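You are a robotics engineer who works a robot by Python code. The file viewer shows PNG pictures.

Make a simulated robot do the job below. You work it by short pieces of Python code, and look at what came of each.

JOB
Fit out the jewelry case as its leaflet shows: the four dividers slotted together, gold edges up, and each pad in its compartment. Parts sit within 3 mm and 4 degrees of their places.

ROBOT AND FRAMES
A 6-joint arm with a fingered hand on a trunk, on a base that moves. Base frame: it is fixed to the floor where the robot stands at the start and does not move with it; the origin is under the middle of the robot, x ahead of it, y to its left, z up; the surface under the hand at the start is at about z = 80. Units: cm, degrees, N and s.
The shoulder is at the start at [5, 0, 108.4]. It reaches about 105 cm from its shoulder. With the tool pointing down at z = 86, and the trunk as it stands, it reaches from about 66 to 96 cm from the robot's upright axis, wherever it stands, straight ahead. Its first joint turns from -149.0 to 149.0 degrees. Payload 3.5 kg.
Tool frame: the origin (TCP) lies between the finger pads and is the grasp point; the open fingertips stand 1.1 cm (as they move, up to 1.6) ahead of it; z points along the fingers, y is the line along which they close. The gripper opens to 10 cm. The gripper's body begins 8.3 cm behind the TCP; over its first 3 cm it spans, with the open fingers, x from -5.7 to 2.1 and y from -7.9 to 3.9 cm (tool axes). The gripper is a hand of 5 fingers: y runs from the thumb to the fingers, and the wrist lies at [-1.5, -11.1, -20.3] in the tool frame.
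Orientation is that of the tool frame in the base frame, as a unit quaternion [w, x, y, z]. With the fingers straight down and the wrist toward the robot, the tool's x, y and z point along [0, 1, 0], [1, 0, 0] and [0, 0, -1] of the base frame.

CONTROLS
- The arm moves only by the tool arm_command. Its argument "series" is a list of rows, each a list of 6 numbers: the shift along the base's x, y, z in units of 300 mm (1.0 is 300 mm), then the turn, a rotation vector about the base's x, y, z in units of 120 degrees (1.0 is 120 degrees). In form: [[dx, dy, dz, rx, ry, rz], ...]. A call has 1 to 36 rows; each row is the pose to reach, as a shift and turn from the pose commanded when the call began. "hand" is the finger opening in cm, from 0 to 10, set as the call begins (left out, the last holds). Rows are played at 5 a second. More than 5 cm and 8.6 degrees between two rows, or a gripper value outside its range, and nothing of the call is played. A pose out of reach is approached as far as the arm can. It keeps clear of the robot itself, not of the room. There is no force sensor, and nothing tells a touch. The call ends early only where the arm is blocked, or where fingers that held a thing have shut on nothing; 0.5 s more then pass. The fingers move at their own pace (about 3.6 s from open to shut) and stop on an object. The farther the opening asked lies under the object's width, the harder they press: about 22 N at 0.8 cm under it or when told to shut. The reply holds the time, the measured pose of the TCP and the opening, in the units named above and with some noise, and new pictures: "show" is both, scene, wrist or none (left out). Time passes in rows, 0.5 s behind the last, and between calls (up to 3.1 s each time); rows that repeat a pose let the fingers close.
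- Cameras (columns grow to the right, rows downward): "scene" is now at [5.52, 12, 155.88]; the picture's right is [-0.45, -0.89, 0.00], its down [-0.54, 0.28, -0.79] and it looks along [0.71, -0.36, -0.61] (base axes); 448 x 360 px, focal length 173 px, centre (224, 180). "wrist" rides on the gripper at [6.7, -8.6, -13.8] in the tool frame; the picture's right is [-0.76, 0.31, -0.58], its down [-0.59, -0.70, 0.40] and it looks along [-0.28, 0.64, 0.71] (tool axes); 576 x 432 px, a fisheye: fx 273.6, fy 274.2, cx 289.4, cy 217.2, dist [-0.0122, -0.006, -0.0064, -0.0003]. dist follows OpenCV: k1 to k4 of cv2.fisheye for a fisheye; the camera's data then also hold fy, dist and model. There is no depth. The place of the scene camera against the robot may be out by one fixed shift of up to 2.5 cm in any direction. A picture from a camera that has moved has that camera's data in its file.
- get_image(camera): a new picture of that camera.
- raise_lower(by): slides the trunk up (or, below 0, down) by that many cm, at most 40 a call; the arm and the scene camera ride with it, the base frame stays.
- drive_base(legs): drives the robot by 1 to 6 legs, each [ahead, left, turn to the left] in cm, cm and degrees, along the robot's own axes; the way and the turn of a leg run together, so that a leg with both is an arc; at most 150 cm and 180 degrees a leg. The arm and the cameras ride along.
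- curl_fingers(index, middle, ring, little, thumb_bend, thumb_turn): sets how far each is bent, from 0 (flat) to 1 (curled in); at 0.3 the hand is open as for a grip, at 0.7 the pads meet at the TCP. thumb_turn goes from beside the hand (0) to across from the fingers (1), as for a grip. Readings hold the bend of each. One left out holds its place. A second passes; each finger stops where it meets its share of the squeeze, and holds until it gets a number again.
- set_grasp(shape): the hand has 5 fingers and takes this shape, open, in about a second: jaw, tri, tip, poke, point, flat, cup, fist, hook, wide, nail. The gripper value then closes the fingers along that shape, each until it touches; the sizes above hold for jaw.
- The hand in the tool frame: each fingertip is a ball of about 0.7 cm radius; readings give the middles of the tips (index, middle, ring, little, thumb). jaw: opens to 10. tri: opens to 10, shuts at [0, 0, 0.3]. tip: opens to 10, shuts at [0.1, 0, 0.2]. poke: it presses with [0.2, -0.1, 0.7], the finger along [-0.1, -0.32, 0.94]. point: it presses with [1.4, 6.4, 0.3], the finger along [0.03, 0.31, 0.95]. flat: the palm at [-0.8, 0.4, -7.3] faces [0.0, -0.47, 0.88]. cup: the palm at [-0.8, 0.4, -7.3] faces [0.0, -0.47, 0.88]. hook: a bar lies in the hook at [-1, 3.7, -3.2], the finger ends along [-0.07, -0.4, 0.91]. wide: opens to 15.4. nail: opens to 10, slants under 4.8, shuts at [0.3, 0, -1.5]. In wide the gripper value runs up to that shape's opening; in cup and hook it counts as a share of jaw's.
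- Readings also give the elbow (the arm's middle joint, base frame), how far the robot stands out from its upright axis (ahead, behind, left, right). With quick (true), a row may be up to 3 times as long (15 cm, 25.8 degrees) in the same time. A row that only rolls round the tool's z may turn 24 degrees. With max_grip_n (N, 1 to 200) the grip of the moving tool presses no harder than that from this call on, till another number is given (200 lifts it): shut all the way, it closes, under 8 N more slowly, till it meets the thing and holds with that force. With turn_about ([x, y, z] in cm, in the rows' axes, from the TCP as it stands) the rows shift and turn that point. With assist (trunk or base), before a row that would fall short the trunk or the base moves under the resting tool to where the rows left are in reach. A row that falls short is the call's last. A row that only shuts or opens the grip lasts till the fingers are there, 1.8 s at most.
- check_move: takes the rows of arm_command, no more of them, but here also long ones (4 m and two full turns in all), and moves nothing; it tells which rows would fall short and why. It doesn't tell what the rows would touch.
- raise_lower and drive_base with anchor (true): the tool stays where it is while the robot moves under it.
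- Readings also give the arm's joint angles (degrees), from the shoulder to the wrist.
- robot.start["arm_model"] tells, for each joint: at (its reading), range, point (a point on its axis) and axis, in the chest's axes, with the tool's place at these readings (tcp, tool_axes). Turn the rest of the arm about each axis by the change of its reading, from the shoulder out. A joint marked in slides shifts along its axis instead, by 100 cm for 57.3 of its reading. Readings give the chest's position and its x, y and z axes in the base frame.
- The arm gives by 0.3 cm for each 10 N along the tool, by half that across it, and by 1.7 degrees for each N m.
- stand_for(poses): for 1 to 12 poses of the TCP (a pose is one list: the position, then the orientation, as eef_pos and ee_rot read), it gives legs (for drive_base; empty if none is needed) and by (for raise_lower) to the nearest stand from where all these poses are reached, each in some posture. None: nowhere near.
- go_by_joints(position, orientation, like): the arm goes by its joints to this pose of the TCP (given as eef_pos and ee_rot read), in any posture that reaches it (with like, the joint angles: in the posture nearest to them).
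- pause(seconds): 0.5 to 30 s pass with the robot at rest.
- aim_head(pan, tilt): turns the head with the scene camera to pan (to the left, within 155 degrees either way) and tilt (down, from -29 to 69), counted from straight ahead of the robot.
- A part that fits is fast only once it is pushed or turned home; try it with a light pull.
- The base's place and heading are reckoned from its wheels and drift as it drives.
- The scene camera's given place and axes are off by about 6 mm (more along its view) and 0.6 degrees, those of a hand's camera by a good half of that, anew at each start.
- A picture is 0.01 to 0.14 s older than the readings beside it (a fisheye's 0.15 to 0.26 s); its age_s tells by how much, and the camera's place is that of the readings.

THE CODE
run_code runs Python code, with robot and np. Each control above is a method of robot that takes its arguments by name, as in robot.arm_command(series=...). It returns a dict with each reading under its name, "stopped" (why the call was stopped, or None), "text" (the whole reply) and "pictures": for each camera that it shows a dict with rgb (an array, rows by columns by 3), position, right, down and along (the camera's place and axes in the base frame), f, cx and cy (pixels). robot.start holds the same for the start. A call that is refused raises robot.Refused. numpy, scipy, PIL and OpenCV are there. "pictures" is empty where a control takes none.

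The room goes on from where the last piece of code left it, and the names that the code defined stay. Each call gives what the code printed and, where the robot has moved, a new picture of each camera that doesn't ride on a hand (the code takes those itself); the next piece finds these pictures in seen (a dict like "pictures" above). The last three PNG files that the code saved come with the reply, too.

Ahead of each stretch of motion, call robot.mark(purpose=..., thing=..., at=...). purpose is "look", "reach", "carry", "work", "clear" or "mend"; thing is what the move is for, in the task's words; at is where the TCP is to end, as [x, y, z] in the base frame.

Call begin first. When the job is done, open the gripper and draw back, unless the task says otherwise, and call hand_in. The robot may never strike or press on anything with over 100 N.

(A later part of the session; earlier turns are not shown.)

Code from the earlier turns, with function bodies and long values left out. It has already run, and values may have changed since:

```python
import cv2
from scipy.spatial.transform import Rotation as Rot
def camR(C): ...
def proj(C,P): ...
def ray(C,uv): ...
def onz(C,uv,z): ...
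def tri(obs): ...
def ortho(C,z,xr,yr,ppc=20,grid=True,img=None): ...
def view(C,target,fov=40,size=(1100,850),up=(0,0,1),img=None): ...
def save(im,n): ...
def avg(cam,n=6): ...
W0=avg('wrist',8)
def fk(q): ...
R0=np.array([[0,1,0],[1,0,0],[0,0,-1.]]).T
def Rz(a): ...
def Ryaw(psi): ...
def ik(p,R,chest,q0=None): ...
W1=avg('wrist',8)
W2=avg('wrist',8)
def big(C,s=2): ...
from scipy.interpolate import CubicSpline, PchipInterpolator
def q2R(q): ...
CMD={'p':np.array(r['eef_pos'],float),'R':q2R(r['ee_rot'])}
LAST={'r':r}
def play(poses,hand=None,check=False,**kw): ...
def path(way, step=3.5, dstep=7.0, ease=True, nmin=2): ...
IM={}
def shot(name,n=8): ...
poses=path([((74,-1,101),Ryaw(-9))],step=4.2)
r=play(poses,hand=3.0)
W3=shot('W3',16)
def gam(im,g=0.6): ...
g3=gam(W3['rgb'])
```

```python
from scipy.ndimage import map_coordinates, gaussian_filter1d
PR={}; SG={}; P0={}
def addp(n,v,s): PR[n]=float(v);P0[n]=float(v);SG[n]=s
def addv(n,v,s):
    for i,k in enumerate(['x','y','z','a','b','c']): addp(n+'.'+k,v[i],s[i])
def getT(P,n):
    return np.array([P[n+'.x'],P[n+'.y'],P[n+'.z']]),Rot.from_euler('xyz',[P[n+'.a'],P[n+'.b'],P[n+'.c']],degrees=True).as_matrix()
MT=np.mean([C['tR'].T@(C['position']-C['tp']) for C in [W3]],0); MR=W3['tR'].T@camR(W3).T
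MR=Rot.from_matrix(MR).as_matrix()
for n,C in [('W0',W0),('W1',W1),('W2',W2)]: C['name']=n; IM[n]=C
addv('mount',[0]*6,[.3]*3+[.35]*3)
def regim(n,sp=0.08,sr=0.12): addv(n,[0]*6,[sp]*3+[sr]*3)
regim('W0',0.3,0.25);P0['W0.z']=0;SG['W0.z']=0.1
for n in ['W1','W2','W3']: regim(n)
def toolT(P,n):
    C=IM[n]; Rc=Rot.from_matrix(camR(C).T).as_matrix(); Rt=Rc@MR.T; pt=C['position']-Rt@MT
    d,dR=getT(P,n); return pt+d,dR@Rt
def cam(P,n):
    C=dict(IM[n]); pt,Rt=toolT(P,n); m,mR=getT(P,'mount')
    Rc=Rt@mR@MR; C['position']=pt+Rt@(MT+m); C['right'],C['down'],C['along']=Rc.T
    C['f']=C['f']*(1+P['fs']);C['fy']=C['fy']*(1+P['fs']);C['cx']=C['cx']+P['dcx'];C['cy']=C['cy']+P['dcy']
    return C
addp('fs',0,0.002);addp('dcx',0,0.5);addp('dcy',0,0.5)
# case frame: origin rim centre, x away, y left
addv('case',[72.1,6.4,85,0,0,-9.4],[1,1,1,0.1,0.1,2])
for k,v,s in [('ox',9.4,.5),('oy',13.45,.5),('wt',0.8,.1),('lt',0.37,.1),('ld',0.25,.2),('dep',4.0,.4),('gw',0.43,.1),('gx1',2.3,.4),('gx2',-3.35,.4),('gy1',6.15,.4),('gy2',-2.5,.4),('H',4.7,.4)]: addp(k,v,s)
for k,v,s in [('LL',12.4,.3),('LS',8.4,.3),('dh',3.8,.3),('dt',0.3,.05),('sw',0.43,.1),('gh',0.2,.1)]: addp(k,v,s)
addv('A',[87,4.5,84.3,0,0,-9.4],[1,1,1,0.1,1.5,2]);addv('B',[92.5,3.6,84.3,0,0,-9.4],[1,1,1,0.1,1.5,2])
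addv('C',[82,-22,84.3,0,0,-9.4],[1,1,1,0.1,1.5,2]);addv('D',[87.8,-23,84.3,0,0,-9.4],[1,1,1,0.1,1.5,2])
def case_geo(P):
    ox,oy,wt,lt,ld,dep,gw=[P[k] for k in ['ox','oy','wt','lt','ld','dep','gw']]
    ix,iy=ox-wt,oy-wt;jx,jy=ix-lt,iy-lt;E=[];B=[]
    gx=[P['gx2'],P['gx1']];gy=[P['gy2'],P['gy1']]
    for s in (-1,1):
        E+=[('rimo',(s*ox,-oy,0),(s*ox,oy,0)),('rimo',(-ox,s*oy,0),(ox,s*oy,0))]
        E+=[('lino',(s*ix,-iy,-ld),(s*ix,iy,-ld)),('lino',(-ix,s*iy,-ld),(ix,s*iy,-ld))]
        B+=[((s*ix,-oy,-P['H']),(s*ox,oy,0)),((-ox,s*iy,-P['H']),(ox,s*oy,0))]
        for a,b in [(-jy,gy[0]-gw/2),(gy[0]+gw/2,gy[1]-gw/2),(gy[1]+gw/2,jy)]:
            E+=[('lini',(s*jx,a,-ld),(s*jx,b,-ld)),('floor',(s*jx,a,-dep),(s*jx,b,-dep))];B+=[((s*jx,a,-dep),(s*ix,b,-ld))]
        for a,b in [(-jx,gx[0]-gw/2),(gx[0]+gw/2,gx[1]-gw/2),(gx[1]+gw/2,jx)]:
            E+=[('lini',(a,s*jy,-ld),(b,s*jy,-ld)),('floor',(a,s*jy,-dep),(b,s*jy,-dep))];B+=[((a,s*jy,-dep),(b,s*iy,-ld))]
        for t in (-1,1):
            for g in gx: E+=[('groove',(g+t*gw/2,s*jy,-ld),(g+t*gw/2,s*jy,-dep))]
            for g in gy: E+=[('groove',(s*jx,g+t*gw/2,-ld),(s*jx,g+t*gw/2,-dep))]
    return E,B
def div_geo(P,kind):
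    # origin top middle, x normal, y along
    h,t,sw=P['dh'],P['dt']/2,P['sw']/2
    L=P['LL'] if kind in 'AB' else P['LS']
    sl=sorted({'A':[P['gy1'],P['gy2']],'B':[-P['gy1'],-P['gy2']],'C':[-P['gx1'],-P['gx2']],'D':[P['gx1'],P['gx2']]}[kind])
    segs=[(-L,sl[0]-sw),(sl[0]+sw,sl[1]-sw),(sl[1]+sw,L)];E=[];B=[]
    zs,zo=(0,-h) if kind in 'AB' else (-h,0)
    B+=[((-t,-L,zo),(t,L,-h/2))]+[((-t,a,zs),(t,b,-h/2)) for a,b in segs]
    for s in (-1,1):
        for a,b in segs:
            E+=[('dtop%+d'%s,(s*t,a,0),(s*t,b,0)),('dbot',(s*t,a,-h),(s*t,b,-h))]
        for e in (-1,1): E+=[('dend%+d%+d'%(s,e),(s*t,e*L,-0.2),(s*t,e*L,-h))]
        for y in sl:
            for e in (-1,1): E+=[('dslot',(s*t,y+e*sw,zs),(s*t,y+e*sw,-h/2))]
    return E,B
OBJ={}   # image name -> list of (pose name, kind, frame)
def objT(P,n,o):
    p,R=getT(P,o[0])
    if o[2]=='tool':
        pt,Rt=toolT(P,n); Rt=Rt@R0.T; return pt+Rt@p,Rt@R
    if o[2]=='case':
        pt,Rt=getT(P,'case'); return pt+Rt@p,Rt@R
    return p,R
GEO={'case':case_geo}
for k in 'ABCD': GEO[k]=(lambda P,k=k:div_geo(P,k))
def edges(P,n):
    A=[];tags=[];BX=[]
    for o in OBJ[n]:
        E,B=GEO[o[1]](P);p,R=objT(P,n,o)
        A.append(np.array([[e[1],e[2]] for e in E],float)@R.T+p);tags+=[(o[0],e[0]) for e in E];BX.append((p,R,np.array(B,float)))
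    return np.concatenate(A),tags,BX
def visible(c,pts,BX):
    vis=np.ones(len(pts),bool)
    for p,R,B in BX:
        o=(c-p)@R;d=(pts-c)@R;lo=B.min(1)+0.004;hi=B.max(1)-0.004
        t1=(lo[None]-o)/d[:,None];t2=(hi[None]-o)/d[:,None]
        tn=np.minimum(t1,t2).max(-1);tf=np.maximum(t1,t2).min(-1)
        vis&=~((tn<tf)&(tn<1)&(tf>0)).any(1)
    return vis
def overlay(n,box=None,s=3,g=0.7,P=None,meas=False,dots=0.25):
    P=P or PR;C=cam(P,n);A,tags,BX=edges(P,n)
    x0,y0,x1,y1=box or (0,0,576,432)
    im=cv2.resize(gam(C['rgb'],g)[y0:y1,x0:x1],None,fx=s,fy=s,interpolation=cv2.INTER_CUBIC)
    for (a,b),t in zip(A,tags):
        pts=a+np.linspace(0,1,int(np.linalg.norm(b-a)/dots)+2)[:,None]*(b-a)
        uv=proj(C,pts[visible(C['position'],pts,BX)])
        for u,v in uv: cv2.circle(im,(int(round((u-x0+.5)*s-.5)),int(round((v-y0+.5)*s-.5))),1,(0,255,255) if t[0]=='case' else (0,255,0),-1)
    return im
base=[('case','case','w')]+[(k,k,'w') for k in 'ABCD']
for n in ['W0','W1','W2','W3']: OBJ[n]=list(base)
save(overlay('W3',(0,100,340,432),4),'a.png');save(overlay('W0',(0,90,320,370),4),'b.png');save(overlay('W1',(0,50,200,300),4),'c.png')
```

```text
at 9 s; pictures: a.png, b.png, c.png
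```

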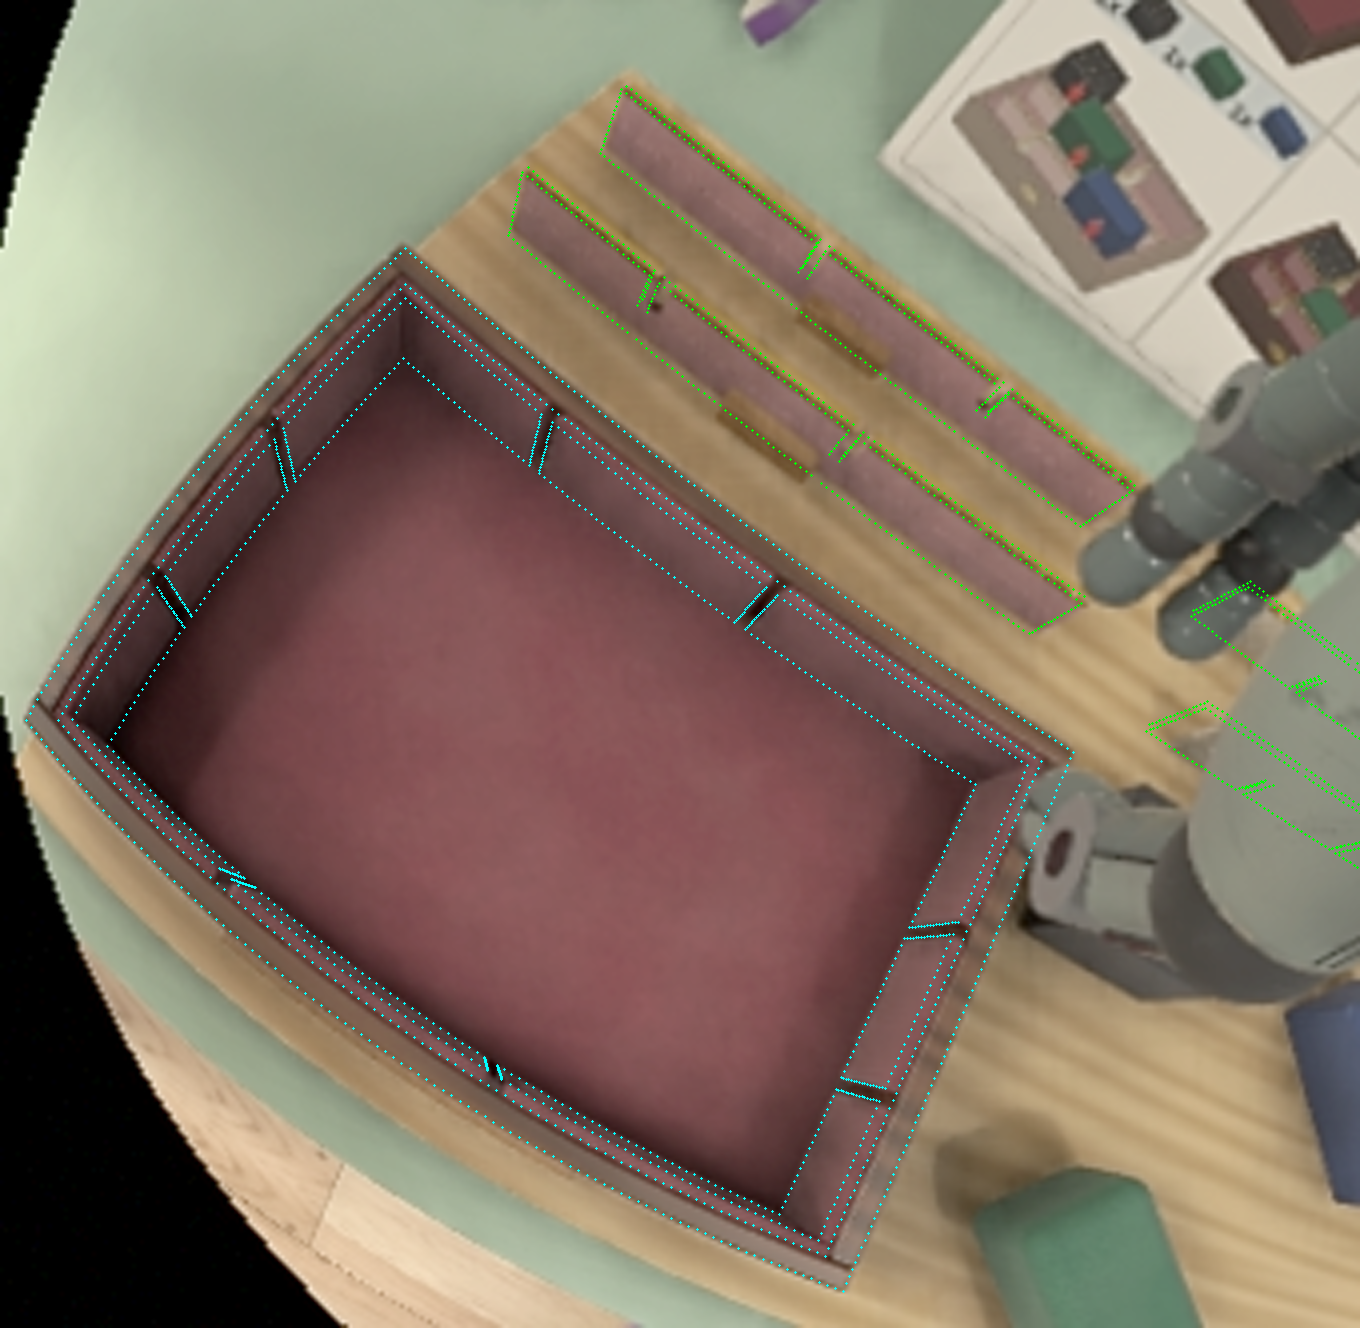

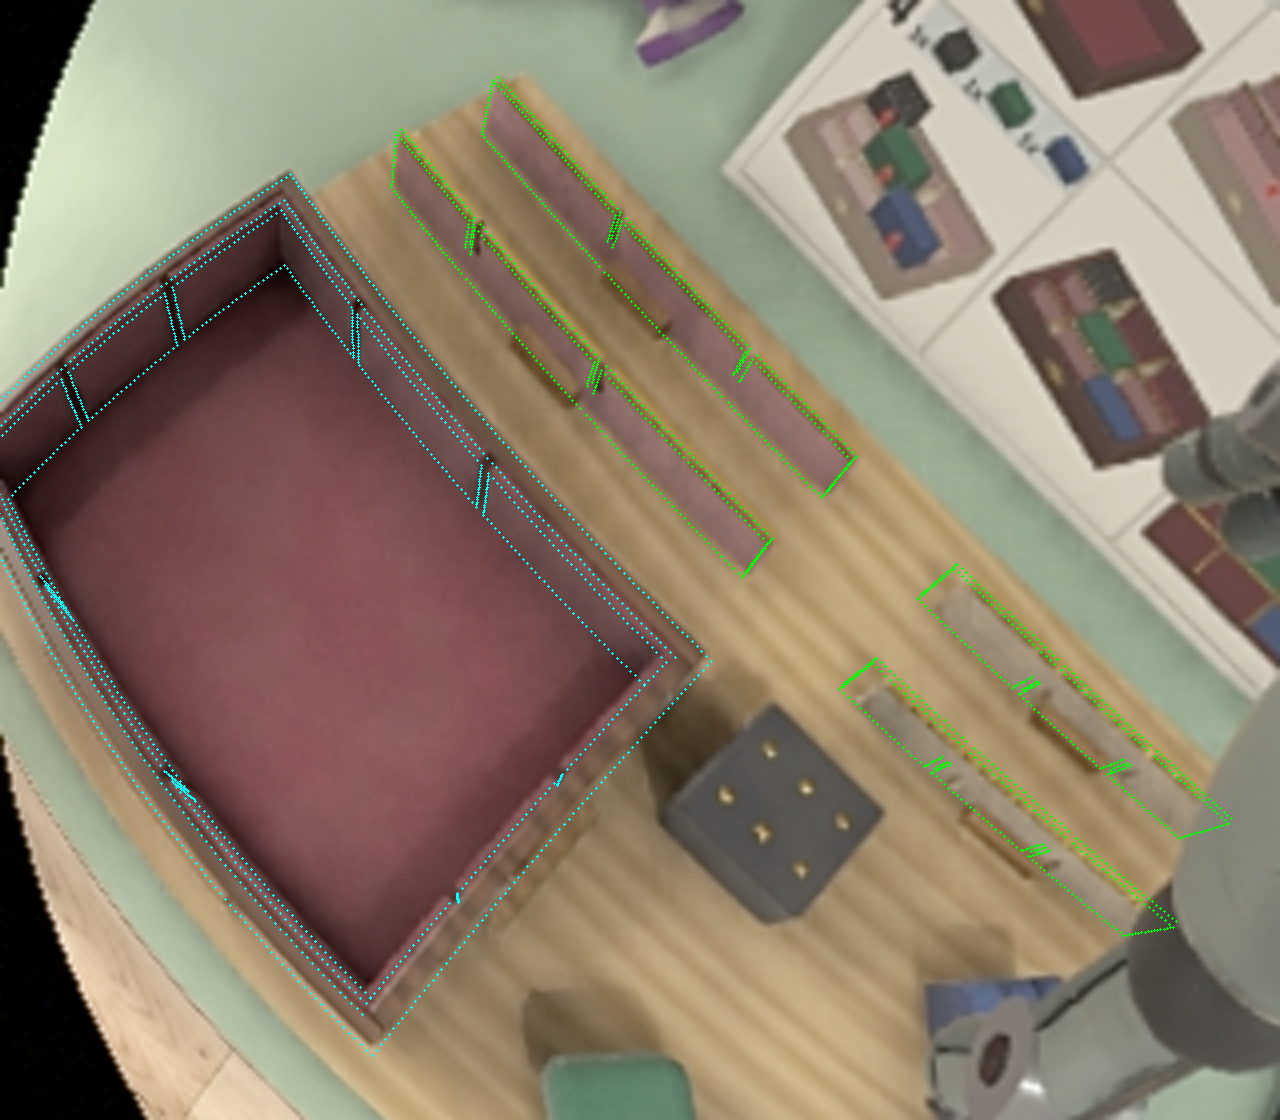

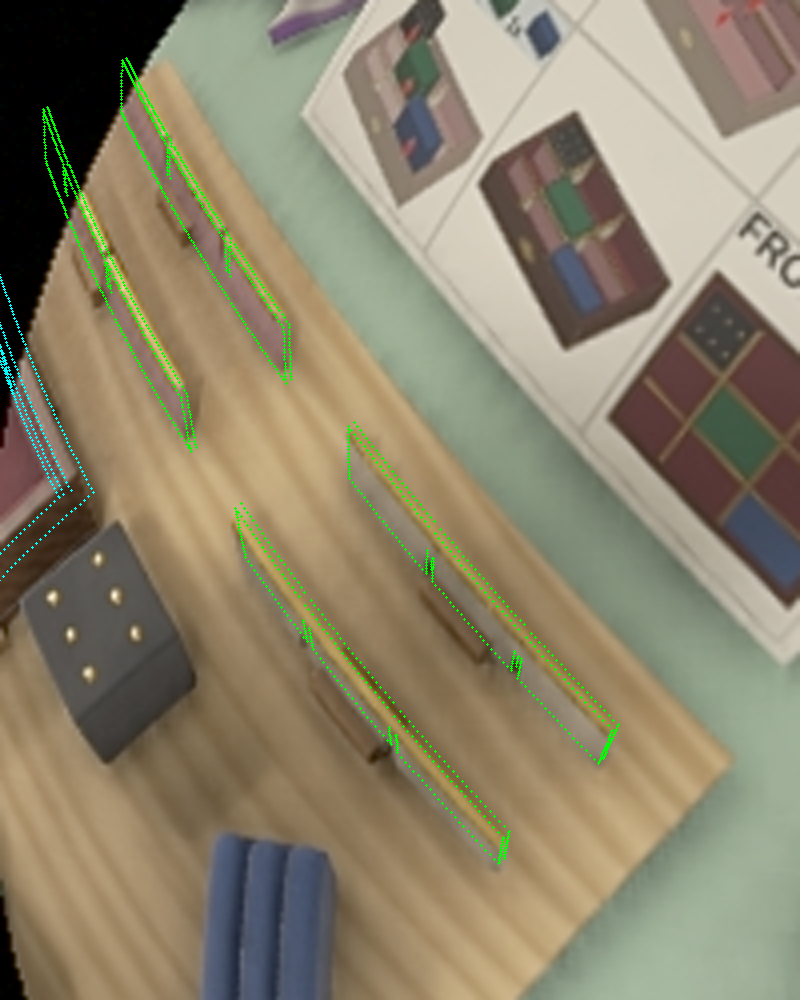

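```python
def handmask(C):
    m=np.zeros((432,576),np.uint8)
    cv2.fillPoly(m,[np.array([(352,160),(372,153),(430,180),(576,200),(576,432),(445,432),(445,380),(392,305),(340,350),(310,358),(280,335),(282,310),(300,275),(335,238)])],1)
    tips=C.get('tips',np.array(robot.start['fingertips']))
    Ct=dict(C);Ct['position']=MT;Ct['right'],Ct['down'],Ct['along']=MR.T
    for i,root,w in [(0,(360,178),40),(1,(362,205),36),(4,(300,328),54)]:
        u=proj(Ct,tips[i]); cv2.line(m,tuple(int(x) for x in u),root,1,w-10); 
        mid=0.7*u+0.3*np.array(root); cv2.line(m,tuple(int(x) for x in mid),root,1,w+6)
    U,V=np.meshgrid(np.arange(576),np.arange(432)); m[np.hypot(U-288,V-216)>284]=1
    m[:3]=1;m[-3:]=1;m[:,:3]=1
    return m
WT={'rimo':1,'lino':0.6,'lini':0.6,'floor':0.5,'groove':1.0,'dtop+1':0.5,'dtop-1':0.5,'dbot':1,'dslot':0.5}
def measure(n,rng=2.0,piece=1.2,thr=2.0):
    C=cam(PR,n);A,tags,BX=edges(PR,n);img=255*(C['rgb']/255.)**0.8;hm=handmask(C);M=[]
    side={}
    for o in OBJ[n]:
        p,R=objT(PR,n,o); side[o[0]]=(C['position']-p)@R
    offs=np.arange(-rng-1.5,rng+1.51,0.125)
    for i,((a,b),t) in enumerate(zip(A,tags)):
        c=side[t[0]]
        if t[1].startswith('dtop') and int(t[1][4:])*c[0]>0: continue   # only the silhouette of the top
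        if t[1].startswith('dend'):
            s,e=int(t[1][4:6]),int(t[1][6:8]); L=PR['LL'] if t[0][0] in 'AB' else PR['LS']
            seeend=e*c[1]>L
            if (s*c[0]>0)==seeend: continue
        k=max(1,int(round(np.linalg.norm(b-a)/piece)));Ln=np.linalg.norm(b-a);mg=min(0.25/Ln,0.2)
        for j in range(k):
            ts=mg+(1-2*mg)*(j+np.linspace(0.04,0.96,13))/k;pts=a+ts[:,None]*(b-a)
            if not visible(C['position'],pts,BX).all(): continue
            uv=proj(C,pts)
            if (uv<0).any() or (uv[:,0]>575).any() or (uv[:,1]>431).any() or hm[uv[:,1].astype(int),uv[:,0].astype(int)].any(): continue
            d=uv[-1]-uv[0];ln=np.linalg.norm(d)
            if ln<2.0: continue
            nr=np.array([-d[1],d[0]])/ln
            S=uv[:,None]+offs[None,:,None]*nr
            pr=cv2.remap(img.astype(np.float32),S[...,0].astype(np.float32),S[...,1].astype(np.float32),cv2.INTER_CUBIC).mean(0)
            g=np.linalg.norm(gaussian_filter1d(pr,3,axis=0,order=1),axis=1)*8
            pk=[q for q in range(1,len(g)-1) if g[q]>=g[q-1] and g[q]>g[q+1] and abs(offs[q])<=rng and g[q]>thr]
            if not pk: continue
            q=max(pk,key=lambda q:np.sqrt(g[q])*np.exp(-0.5*(offs[q]/(0.6*rng))**2))
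            o=offs[q]+0.125*0.5*(g[q-1]-g[q+1])/(g[q-1]-2*g[q]+g[q+1])
            w=WT.get(t[1],1.0)*min(1,g[q]/10)*min(1,np.sqrt(ln/8))
            M.append((i,ts[6],*(uv[6]+o*nr),*nr,w))
    MEAS[n]=np.array(M);return len(M)
MEAS={};FEAT={}
def eres(P,n):
    M=MEAS[n]
    if len(M)==0: return np.zeros(0)
    A,_,_=edges(P,n);i=M[:,0].astype(int);pts=A[i,0]+M[:,1:2]*(A[i,1]-A[i,0])
    return ((proj(cam(P,n),pts)-M[:,2:4])*M[:,4:6]).sum(1)
def rays(C,uv):
    x=(uv[:,0]-C['cx'])/C['f'];y=(uv[:,1]-C['cy'])/C['fy'];td=np.hypot(x,y);th=td.copy();k=C['dist']
    for i in range(8): th=td/(1+k[0]*th**2+k[1]*th**4+k[2]*th**6+k[3]*th**8)
    return np.stack([x/td*np.sin(th),y/td*np.sin(th),np.cos(th)],1)@camR(C)
def fres(P,names):
    names=[n for n in names if n in FEAT]
    if len(names)<2: return np.zeros(0)
    ok=np.array([~np.isnan(FEAT[n][:,0]) for n in names]);use=ok.sum(0)>=2
    N=ok.shape[1];A=np.zeros((N,3,3))+1e-9*np.eye(3);b=np.zeros((N,3));Cs=[cam(P,n) for n in names]
    for C,n,o in zip(Cs,names,ok):
        d=rays(C,FEAT[n][o]);M=np.eye(3)-d[:,:,None]*d[:,None];A[o]+=M;b[o]+=M@C['position']
    X=np.linalg.solve(A,b[...,None])[...,0]
    return np.concatenate([(proj(C,X[o&use])-FEAT[n][o&use]).ravel() for C,n,o in zip(Cs,names,ok)])
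EXTRA=[]
def solve(names,free,iters=4,sig=0.25):
    keys=[k for k in PR if k in free or k.split('.')[0] in free]
    def blocks(P,only=None):
        out=[]
        for n in names: out.append(eres(P,n) if (only is None or n in only) else None)
        out.append(fres(P,names) if (only is None or 'F' in only) else None)
        out.append(np.concatenate([np.atleast_1d(f(P)) for f in EXTRA]) if EXTRA else np.zeros(0))
        return out
    for it in range(iters):
        b0=blocks(PR);r0=np.concatenate(b0)
        w=np.concatenate([MEAS[n][:,6]/sig if len(MEAS[n]) else np.zeros(0) for n in names]+[np.full(len(b0[-2]),1/0.3)])
        w=np.r_[w/np.sqrt(1+(r0[:len(w)]/0.4)**2),np.ones(len(b0[-1]))]
        J=np.zeros((len(r0),len(keys)))
        for j,k in enumerate(keys):
            P=dict(PR);P[k]+=1e-4;pre=k.split('.')[0]
            if pre in IM: only=[pre,'F']
            elif pre in ('mount','fs','dcx','dcy'): only=None
            elif '.' in k: only=[n for n in names if any(o[0]==pre for o in OBJ[n])]
            else: only=names
            b=blocks(P,only);J[:,j]=(np.concatenate([x if x is not None else y for x,y in zip(b,b0)])-r0)/1e-4
        s=np.array([SG[k] for k in keys]);dv=np.array([PR[k]-P0[k] for k in keys])
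        Hh=(J*w[:,None]).T@(J*w[:,None])+np.diag(1/s**2);g=(J*w[:,None]).T@(r0*w)+dv/s**2
        dx=-np.linalg.solve(Hh,g)
        for k,d in zip(keys,dx): PR[k]+=d
    global COV,KEYS;COV=np.linalg.inv(Hh);KEYS=keys
def report(names=(),only=None):
    sd=dict(zip(KEYS,np.sqrt(np.diag(COV))));done=set();sc=[]
    for k in KEYS:
        pre=k.split('.')[0]
        if only and pre not in only: continue
        if '.' in k:
            if pre in done: continue
            done.add(pre);print(pre,np.array([PR[pre+'.'+c] for c in 'xyzabc']),'+-',np.array([sd.get(pre+'.'+c,0) for c in 'xyzabc']))
        else: sc.append('%s=%.3f(%.3f)'%(k,PR[k],sd[k]))
    print(' '.join(sc))
    print({n:(len(MEAS[n]),round(float(np.median(abs(eres(PR,n)))),2)) for n in names if len(MEAS[n])})
# leaflet plane
TL,_=tri([(W0,(286,23)),(W2,(144,12)),(W3,(333,16))]);BL,_=tri([(W0,(180.5,132)),(W2,(74,116.5)),(W3,(219.5,139.5))]);TR,e=tri([(W1,(324,87)),(W2,(278,135)),(W3,(470.5,174))])
print(TL,BL,TR,e)
ex=(TR-TL)/np.linalg.norm(TR-TL);ey=(BL-TL);ey-=ex*(ey@ex);ey/=np.linalg.norm(ey)
LU,LV=np.meshgrid(np.arange(0,np.linalg.norm(TR-TL),1/16),np.arange(0,np.linalg.norm(BL-TL),1/16));LP=TL+LU[...,None]*ex+LV[...,None]*ey
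def lrect(n):
    C=cam(PR,n);uv=proj(C,LP).astype(np.float32)
    g=cv2.remap(C['rgb'].astype(np.float32).mean(2),uv[...,0],uv[...,1],cv2.INTER_CUBIC)
    m=cv2.remap(handmask(C),uv[...,0],uv[...,1],cv2.INTER_NEAREST,borderValue=1)
    return cv2.GaussianBlur(g,(0,0),1.5),m,C
LREF,_,_=lrect('W2')
LC=cv2.goodFeaturesToTrack(LREF,90,0.02,18,blockSize=11)[:,0].astype(int)
LC=np.array([c for c in LC if 30<=c[0]<LREF.shape[1]-31 and 30<=c[1]<LREF.shape[0]-31])
def lfeat(n):
    g,m,C=lrect(n);F=np.full((len(LC),2),np.nan)
    for i,(x,y) in enumerate(LC):
        if m[y-22:y+23,x-22:x+23].any(): continue
        R=cv2.matchTemplate(g[y-30:y+31,x-30:x+31],LREF[y-16:y+17,x-16:x+17],cv2.TM_CCOEFF_NORMED)
        a,b=np.unravel_index(R.argmax(),R.shape)
        if R.max()<0.9 or min(a,b)==0 or max(a,b)==28: continue
        da=0.5*(R[a-1,b]-R[a+1,b])/(R[a-1,b]-2*R[a,b]+R[a+1,b]);db=0.5*(R[a,b-1]-R[a,b+1])/(R[a,b-1]-2*R[a,b]+R[a,b+1])
        F[i]=proj(C,TL+(x+b+db-14)/16*ex+(y+a+da-14)/16*ey)
    FEAT[n]=F;return int((~np.isnan(F[:,0])).sum())
NS=['W0','W1','W2','W3']
print([lfeat(n) for n in NS])
DIMS=['ox','oy','wt','lt','ld','dep','gw','gx1','gx2','gy1','gy2','LL','LS','dh','dt','sw']
for k,v in {'C.x':81.6,'C.y':-22.4,'D.x':87.3,'D.y':-23.3}.items(): PR[k]=P0[k]=v
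for n in NS: MEAS[n]=np.zeros((0,7))
solve(NS,NS+['mount']);report()
for rng in (3,2,1.5,1.2):
    for n in NS: measure(n,rng)
    solve(NS,NS+['mount','case','A','B','C','D']+DIMS,iters=3)
report(NS);print(np.median(abs(fres(PR,NS))))
save(overlay('W3',(0,100,340,432),4),'a.png');save(overlay('W0',(0,90,320,370),4),'b.png');save(overlay('W1',(0,50,200,300),4),'c.png')
```

```text
[116.91   3.04 106.55] [102.06   5.65  80.69] [109.35 -37.94 106.68] [array([0.3, 0. ]), array([-0.4,  0.6]), array([ 0.2, -0.5])]
[46, 53, 68, 47]
mount [ 0.03 -0.03 -0.   -0.11 -0.   -0.15] +- [0.3  0.3  0.3  0.29 0.18 0.19]
W0 [-0.13  0.15  0.05 -0.   -0.12  0.  ] +- [0.09 0.14 0.08 0.12 0.15 0.18]
W1 [-0.03 -0.08  0.05  0.07 -0.01  0.03] +- [0.07 0.06 0.07 0.08 0.1  0.09]
W2 [ 0.03  0.05 -0.08 -0.08  0.02 -0.03] +- [0.07 0.07 0.07 0.08 0.1  0.09]
W3 [ 0.01  0.01 -0.01  0.    0.01  0.02] +- [0.08 0.08 0.07 0.09 0.11 0.11]

{}
mount [-0.01 -0.04 -0.08 -0.11  0.08 -0.2 ] +- [0.25 0.25 0.25 0.15 0.11 0.16]
W0 [ 0.12  0.15  0.32  0.12  0.45 -0.02] +- [0.07 0.07 0.06 0.09 0.11 0.08]
W1 [-0.07 -0.04  0.02  0.07 -0.02 -0.05] +- [0.06 0.06 0.06 0.08 0.1  0.08]
W2 [ 0.06  0.03 -0.11 -0.08  0.02 -0.  ] +- [0.06 0.06 0.06 0.08 0.09 0.07]
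W3 [ 0.01  0.   -0.11 -0.02 -0.11  0.08] +- [0.07 0.07 0.06 0.08 0.09 0.08]
case [72.2   6.55 85.    0.02 -0.06 -9.11] +- [0.26 0.26 0.26 0.08 0.09 0.16]
A [86.88  4.55 84.41 -0.03 -1.01 -9.27] +- [0.25 0.25 0.27 0.1  0.62 0.18]
B [92.31  3.68 84.58 -0.01  0.57 -9.33] +- [0.25 0.25 0.27 0.09 0.73 0.18]
C [ 81.78 -22.33  83.41  -0.     1.06  -9.67] +- [0.26 0.25 0.28 0.1  0.63 0.21]
D [ 87.36 -23.27  83.95   0.     5.42  -9.38] +- [0.26 0.25 0.28 0.1  0.71 0.23]
ox=9.482(0.028) oy=13.565(0.041) wt=0.884(0.012) lt=0.328(0.009) ld=0.104(0.030) dep=3.974(0.048) gw=0.464(0.019) gx1=2.230(0.020) gx2=-3.430(0.019) gy1=5.989(0.028) gy2=-2.642(0.023) LL=12.311(0.042) LS=8.324(0.040) dh=3.226(0.059) dt=0.357(0.032) sw=0.357(0.054)
{'W0': (392, 0.15), 'W1': (130, 0.34), 'W2': (195, 0.3), 'W3': (399, 0.15)}
0.034949210891262794
at 9 s; pictures: a.png, b.png, c.png
```

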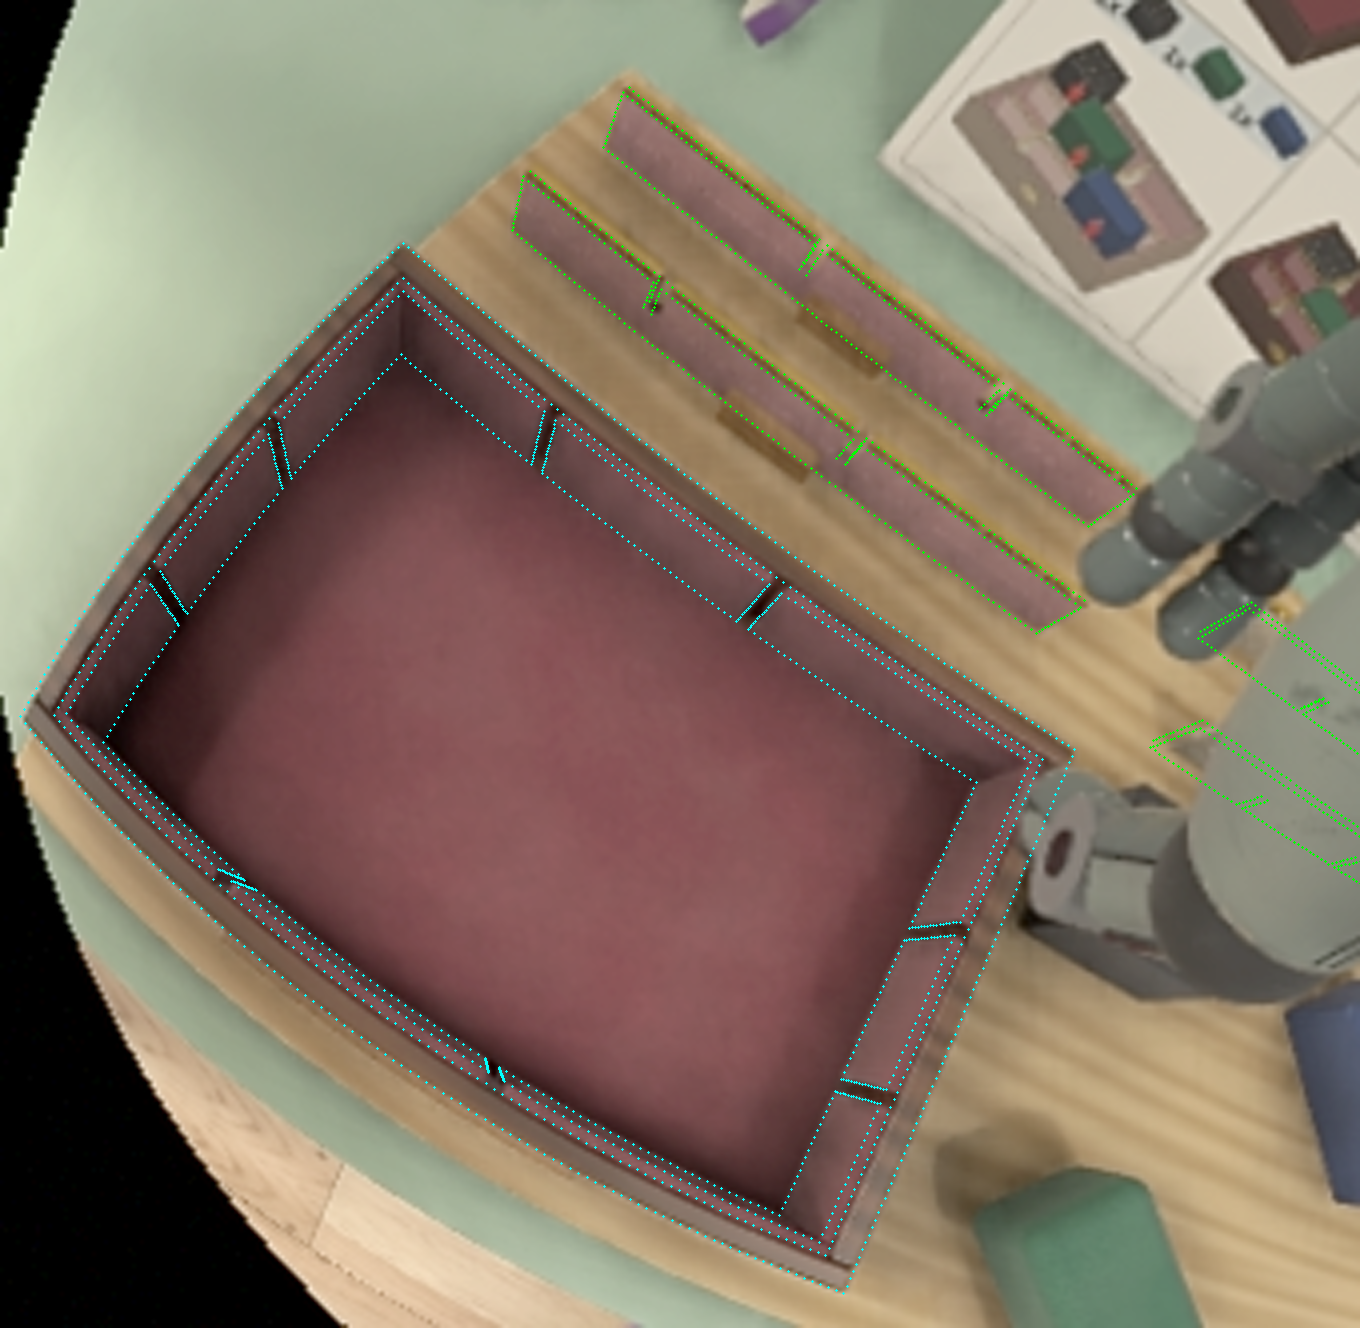

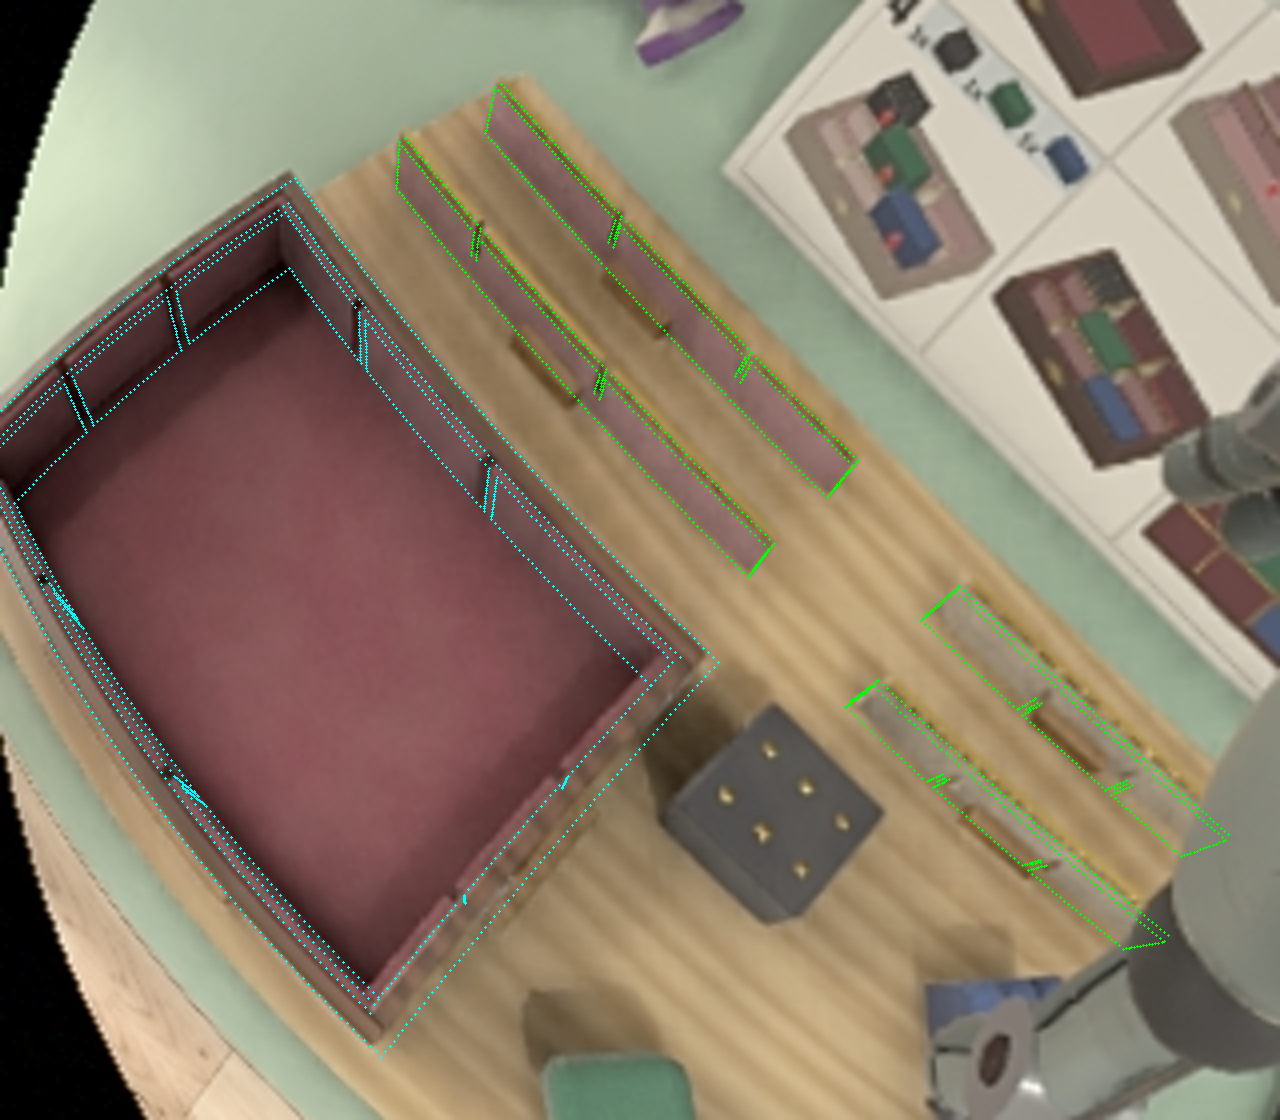

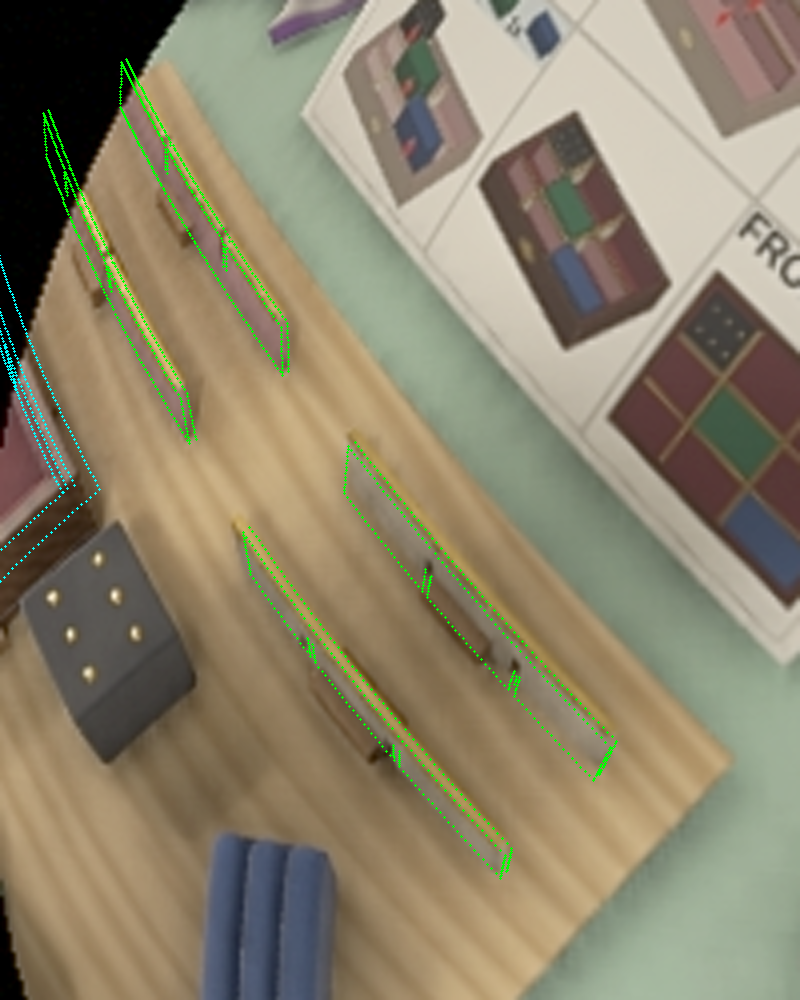

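```python
def tiles(L,half=14,s=10,g=0.7,cols=5,mark=True):
    out=[]
    for n,(u,v) in L:
        C=IM[n];U,V=np.meshgrid((np.arange(2*half*s)-half*s)/s+u,(np.arange(2*half*s)-half*s)/s+v)
        t=cv2.remap(gam(C['rgb'],g),U.astype(np.float32),V.astype(np.float32),cv2.INTER_CUBIC)
        if mark: cv2.drawMarker(t,(half*s,half*s),(0,255,255),cv2.MARKER_CROSS,9,1)
        cv2.putText(t,'%s %.1f %.1f'%(n,u,v),(3,14),0,0.45,(255,255,255),1);t[0]=0;t[:,0]=0;out.append(t)
    while len(out)%cols: out.append(out[0]*0)
    return np.vstack([np.hstack(out[i:i+cols]) for i in range(0,len(out),cols)])
L=[]
for p in [(79.1,-8.3,85.5),(85,-7.6,84.5),(90.4,-8.5,84.5),(94.3,15.7,84.5),(98.5,17.2,81)]:
    for n in NS: L.append((n,np.round(proj(IM[n],p))))
print(L)
save(tiles(L,cols=4,half=12),'a.png')
```

```text
[('W0', array([177., 254.])), ('W1', array([ 22., 171.])), ('W2', array([ 37., 207.])), ('W3', array([269., 287.])), ('W0', array([192., 224.])), ('W1', array([ 45., 147.])), ('W2', array([ 54., 186.])), ('W3', array([270., 249.])), ('W0', array([213., 203.])), ('W1', array([ 70., 130.])), ('W2', array([ 74., 171.])), ('W3', array([283., 221.])), ('W0', array([123., 109.])), ('W1', array([30., 64.])), ('W2', array([ 32., 105.])), ('W3', array([156., 122.])), ('W0', array([130., 108.])), ('W1', array([41., 65.])), ('W2', array([ 42., 103.])), ('W3', array([156., 117.]))]
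at 9 s; pictures: a.png
```

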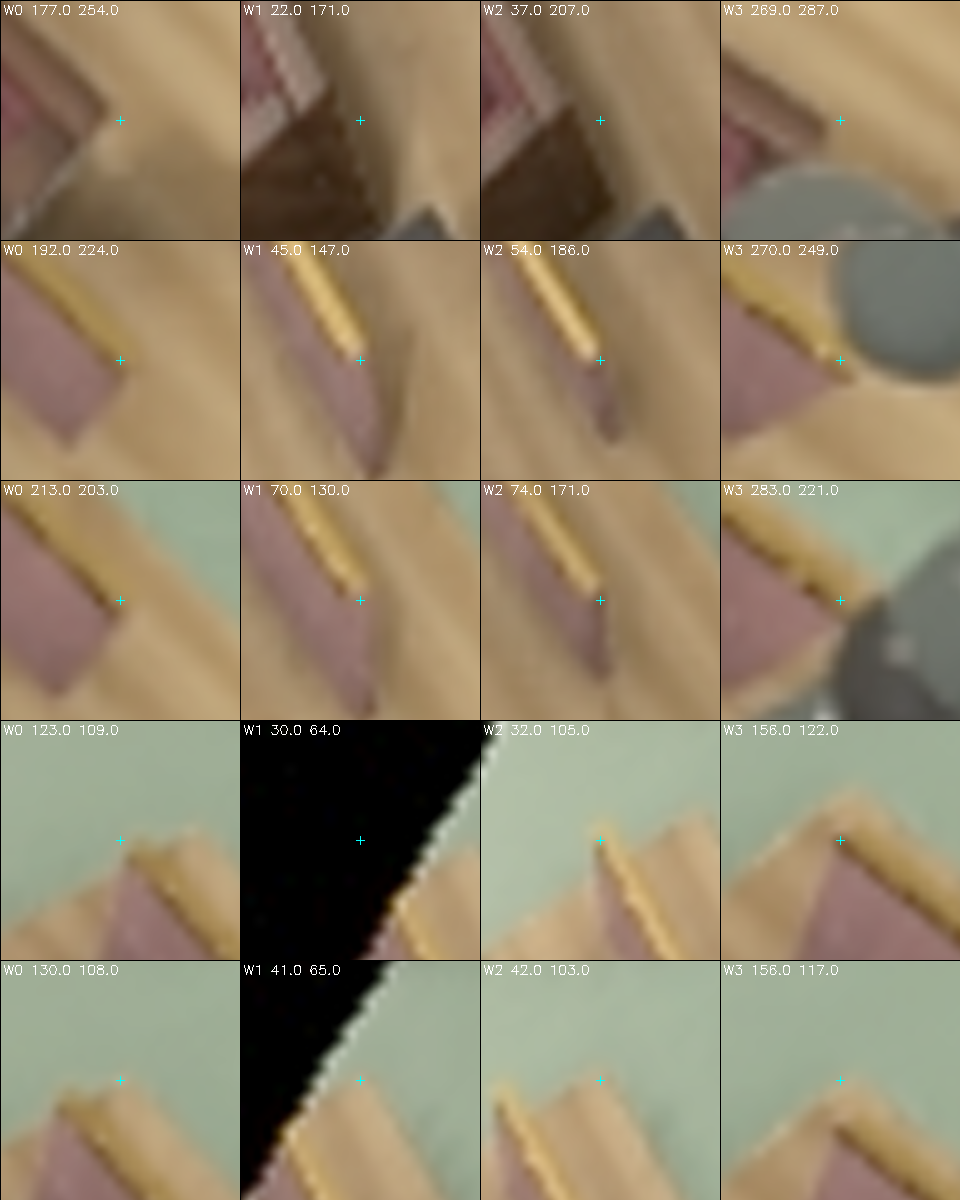

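```python
NX=12
def lfeat2(n,extra={}):
    k=lfeat(n);F=np.full((NX,2),np.nan)
    for i,uv in extra.items(): F[i]=uv
    FEAT[n]=np.r_[FEAT[n],F];return k
def stud(n,uv):
    im=IM[n]['rgb'].astype(float);u,v=np.round(uv).astype(int);p=im[v-3:v+4,u-3:u+4];w=np.maximum(p[...,0]-p[...,2]-8,0)
    return np.array([(w.sum(0)*np.arange(u-3,u+4)).sum(),(w.sum(1)*np.arange(v-3,v+4)).sum()])/w.sum()
ex_={'W0':{0:(175.8,253.0),1:(130.8,107.4)},'W1':{0:(19.0,167.7),1:(41.6,64.2)},'W2':{0:(34.1,205.2),1:(41.6,101.7)},'W3':{0:(267.7,287.3),1:(157,116.5)}}
for i,(a,b,c) in enumerate(zip([(770,749),(806,788),(843,822),(726,795),(762,832),(801,870)],[(98,559),(116,596),(136,634),(52,597),(71,635),(89,673)],[(82,448),(89,466),(99,484),(63,467),(72,484),(80,502)])):
    ex_['W0'][2+i]=stud('W0',np.array(a)/4+(-.4,89.6));ex_['W1'][2+i]=stud('W1',np.array(b)/4+(-.4,49.6));ex_['W2'][2+i]=stud('W2',np.array(c)/2-.25)
ex_['W0'][8]=proj(W0,(83.647,18.38,85));ex_['W3'][8]=proj(W3,(83.675,18.325,85))
ex_['W0'][9]=proj(W0,(60.91,-5.18,85));ex_['W3'][9]=proj(W3,(60.675,-5.375,85))
for k in PR: PR[k]=P0[k]
for n in NS: lfeat2(n,ex_[n]);MEAS[n]=np.zeros((0,7))
solve(NS,NS+['mount'],iters=6);report();print(np.abs(fres(PR,NS)).max())
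for i in range(10): print(i,*tri([(cam(PR,n),ex_[n][i]) for n in NS if i in ex_[n]]))
```

```text
mount [ 0.04 -0.03 -0.   -0.16  0.03 -0.24] +- [0.29 0.3  0.3  0.29 0.17 0.17]
W0 [-0.1   0.2   0.08 -0.04 -0.05 -0.05] +- [0.08 0.09 0.07 0.1  0.14 0.11]
W1 [-0.05 -0.08  0.05  0.09 -0.04  0.03] +- [0.07 0.06 0.06 0.08 0.1  0.08]
W2 [ 0.04  0.06 -0.08 -0.08  0.01 -0.03] +- [0.07 0.06 0.06 0.08 0.09 0.08]
W3 [ 0.02  0.01 -0.02  0.    0.02  0.03] +- [0.08 0.08 0.07 0.09 0.1  0.1 ]

{}
1.0728052695109227
0 [78.92 -7.73 86.07] [array([ 0.1, -0.2]), array([0.2, 0.1]), array([-0.2,  0.1]), array([ 0. , -0.1])]
1 [98.34 17.29 81.46] [array([-0.1,  0.2]), array([-0.3, -0.1]), array([ 0.3, -0. ]), array([-0., -0.])]
2 [ 77.35 -11.43  86.09] [array([ 0. , -0.2]), array([-0., -0.]), array([-0. ,  0.2])]
3 [ 76.94 -13.19  86.13] [array([ 0. , -0.2]), array([-0.2, -0.1]), array([0.1, 0.2])]
4 [ 76.56 -14.94  86.04] [array([0. , 0.2]), array([0.1, 0.3]), array([-0.1, -0.4])]
5 [ 75.04 -10.91  86.07] [array([ 0. , -0.1]), array([-0., -0.]), array([-0. ,  0.1])]
6 [ 74.64 -12.67  85.95] [array([0. , 0.2]), array([-0. ,  0.3]), array([ 0. , -0.4])]
7 [ 74.18 -14.46  86.03] [array([-0.1,  0.7]), array([-0.2,  0.7]), array([ 0.2, -1.1])]
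8 [83.11 18.08 86.03] [array([ 0., -0.]), array([-0.,  0.])]
9 [60.98 -4.98 85.86] [array([-0.,  0.]), array([ 0., -0.])]
at 9 s; pictures: none, as the robot has not moved
```

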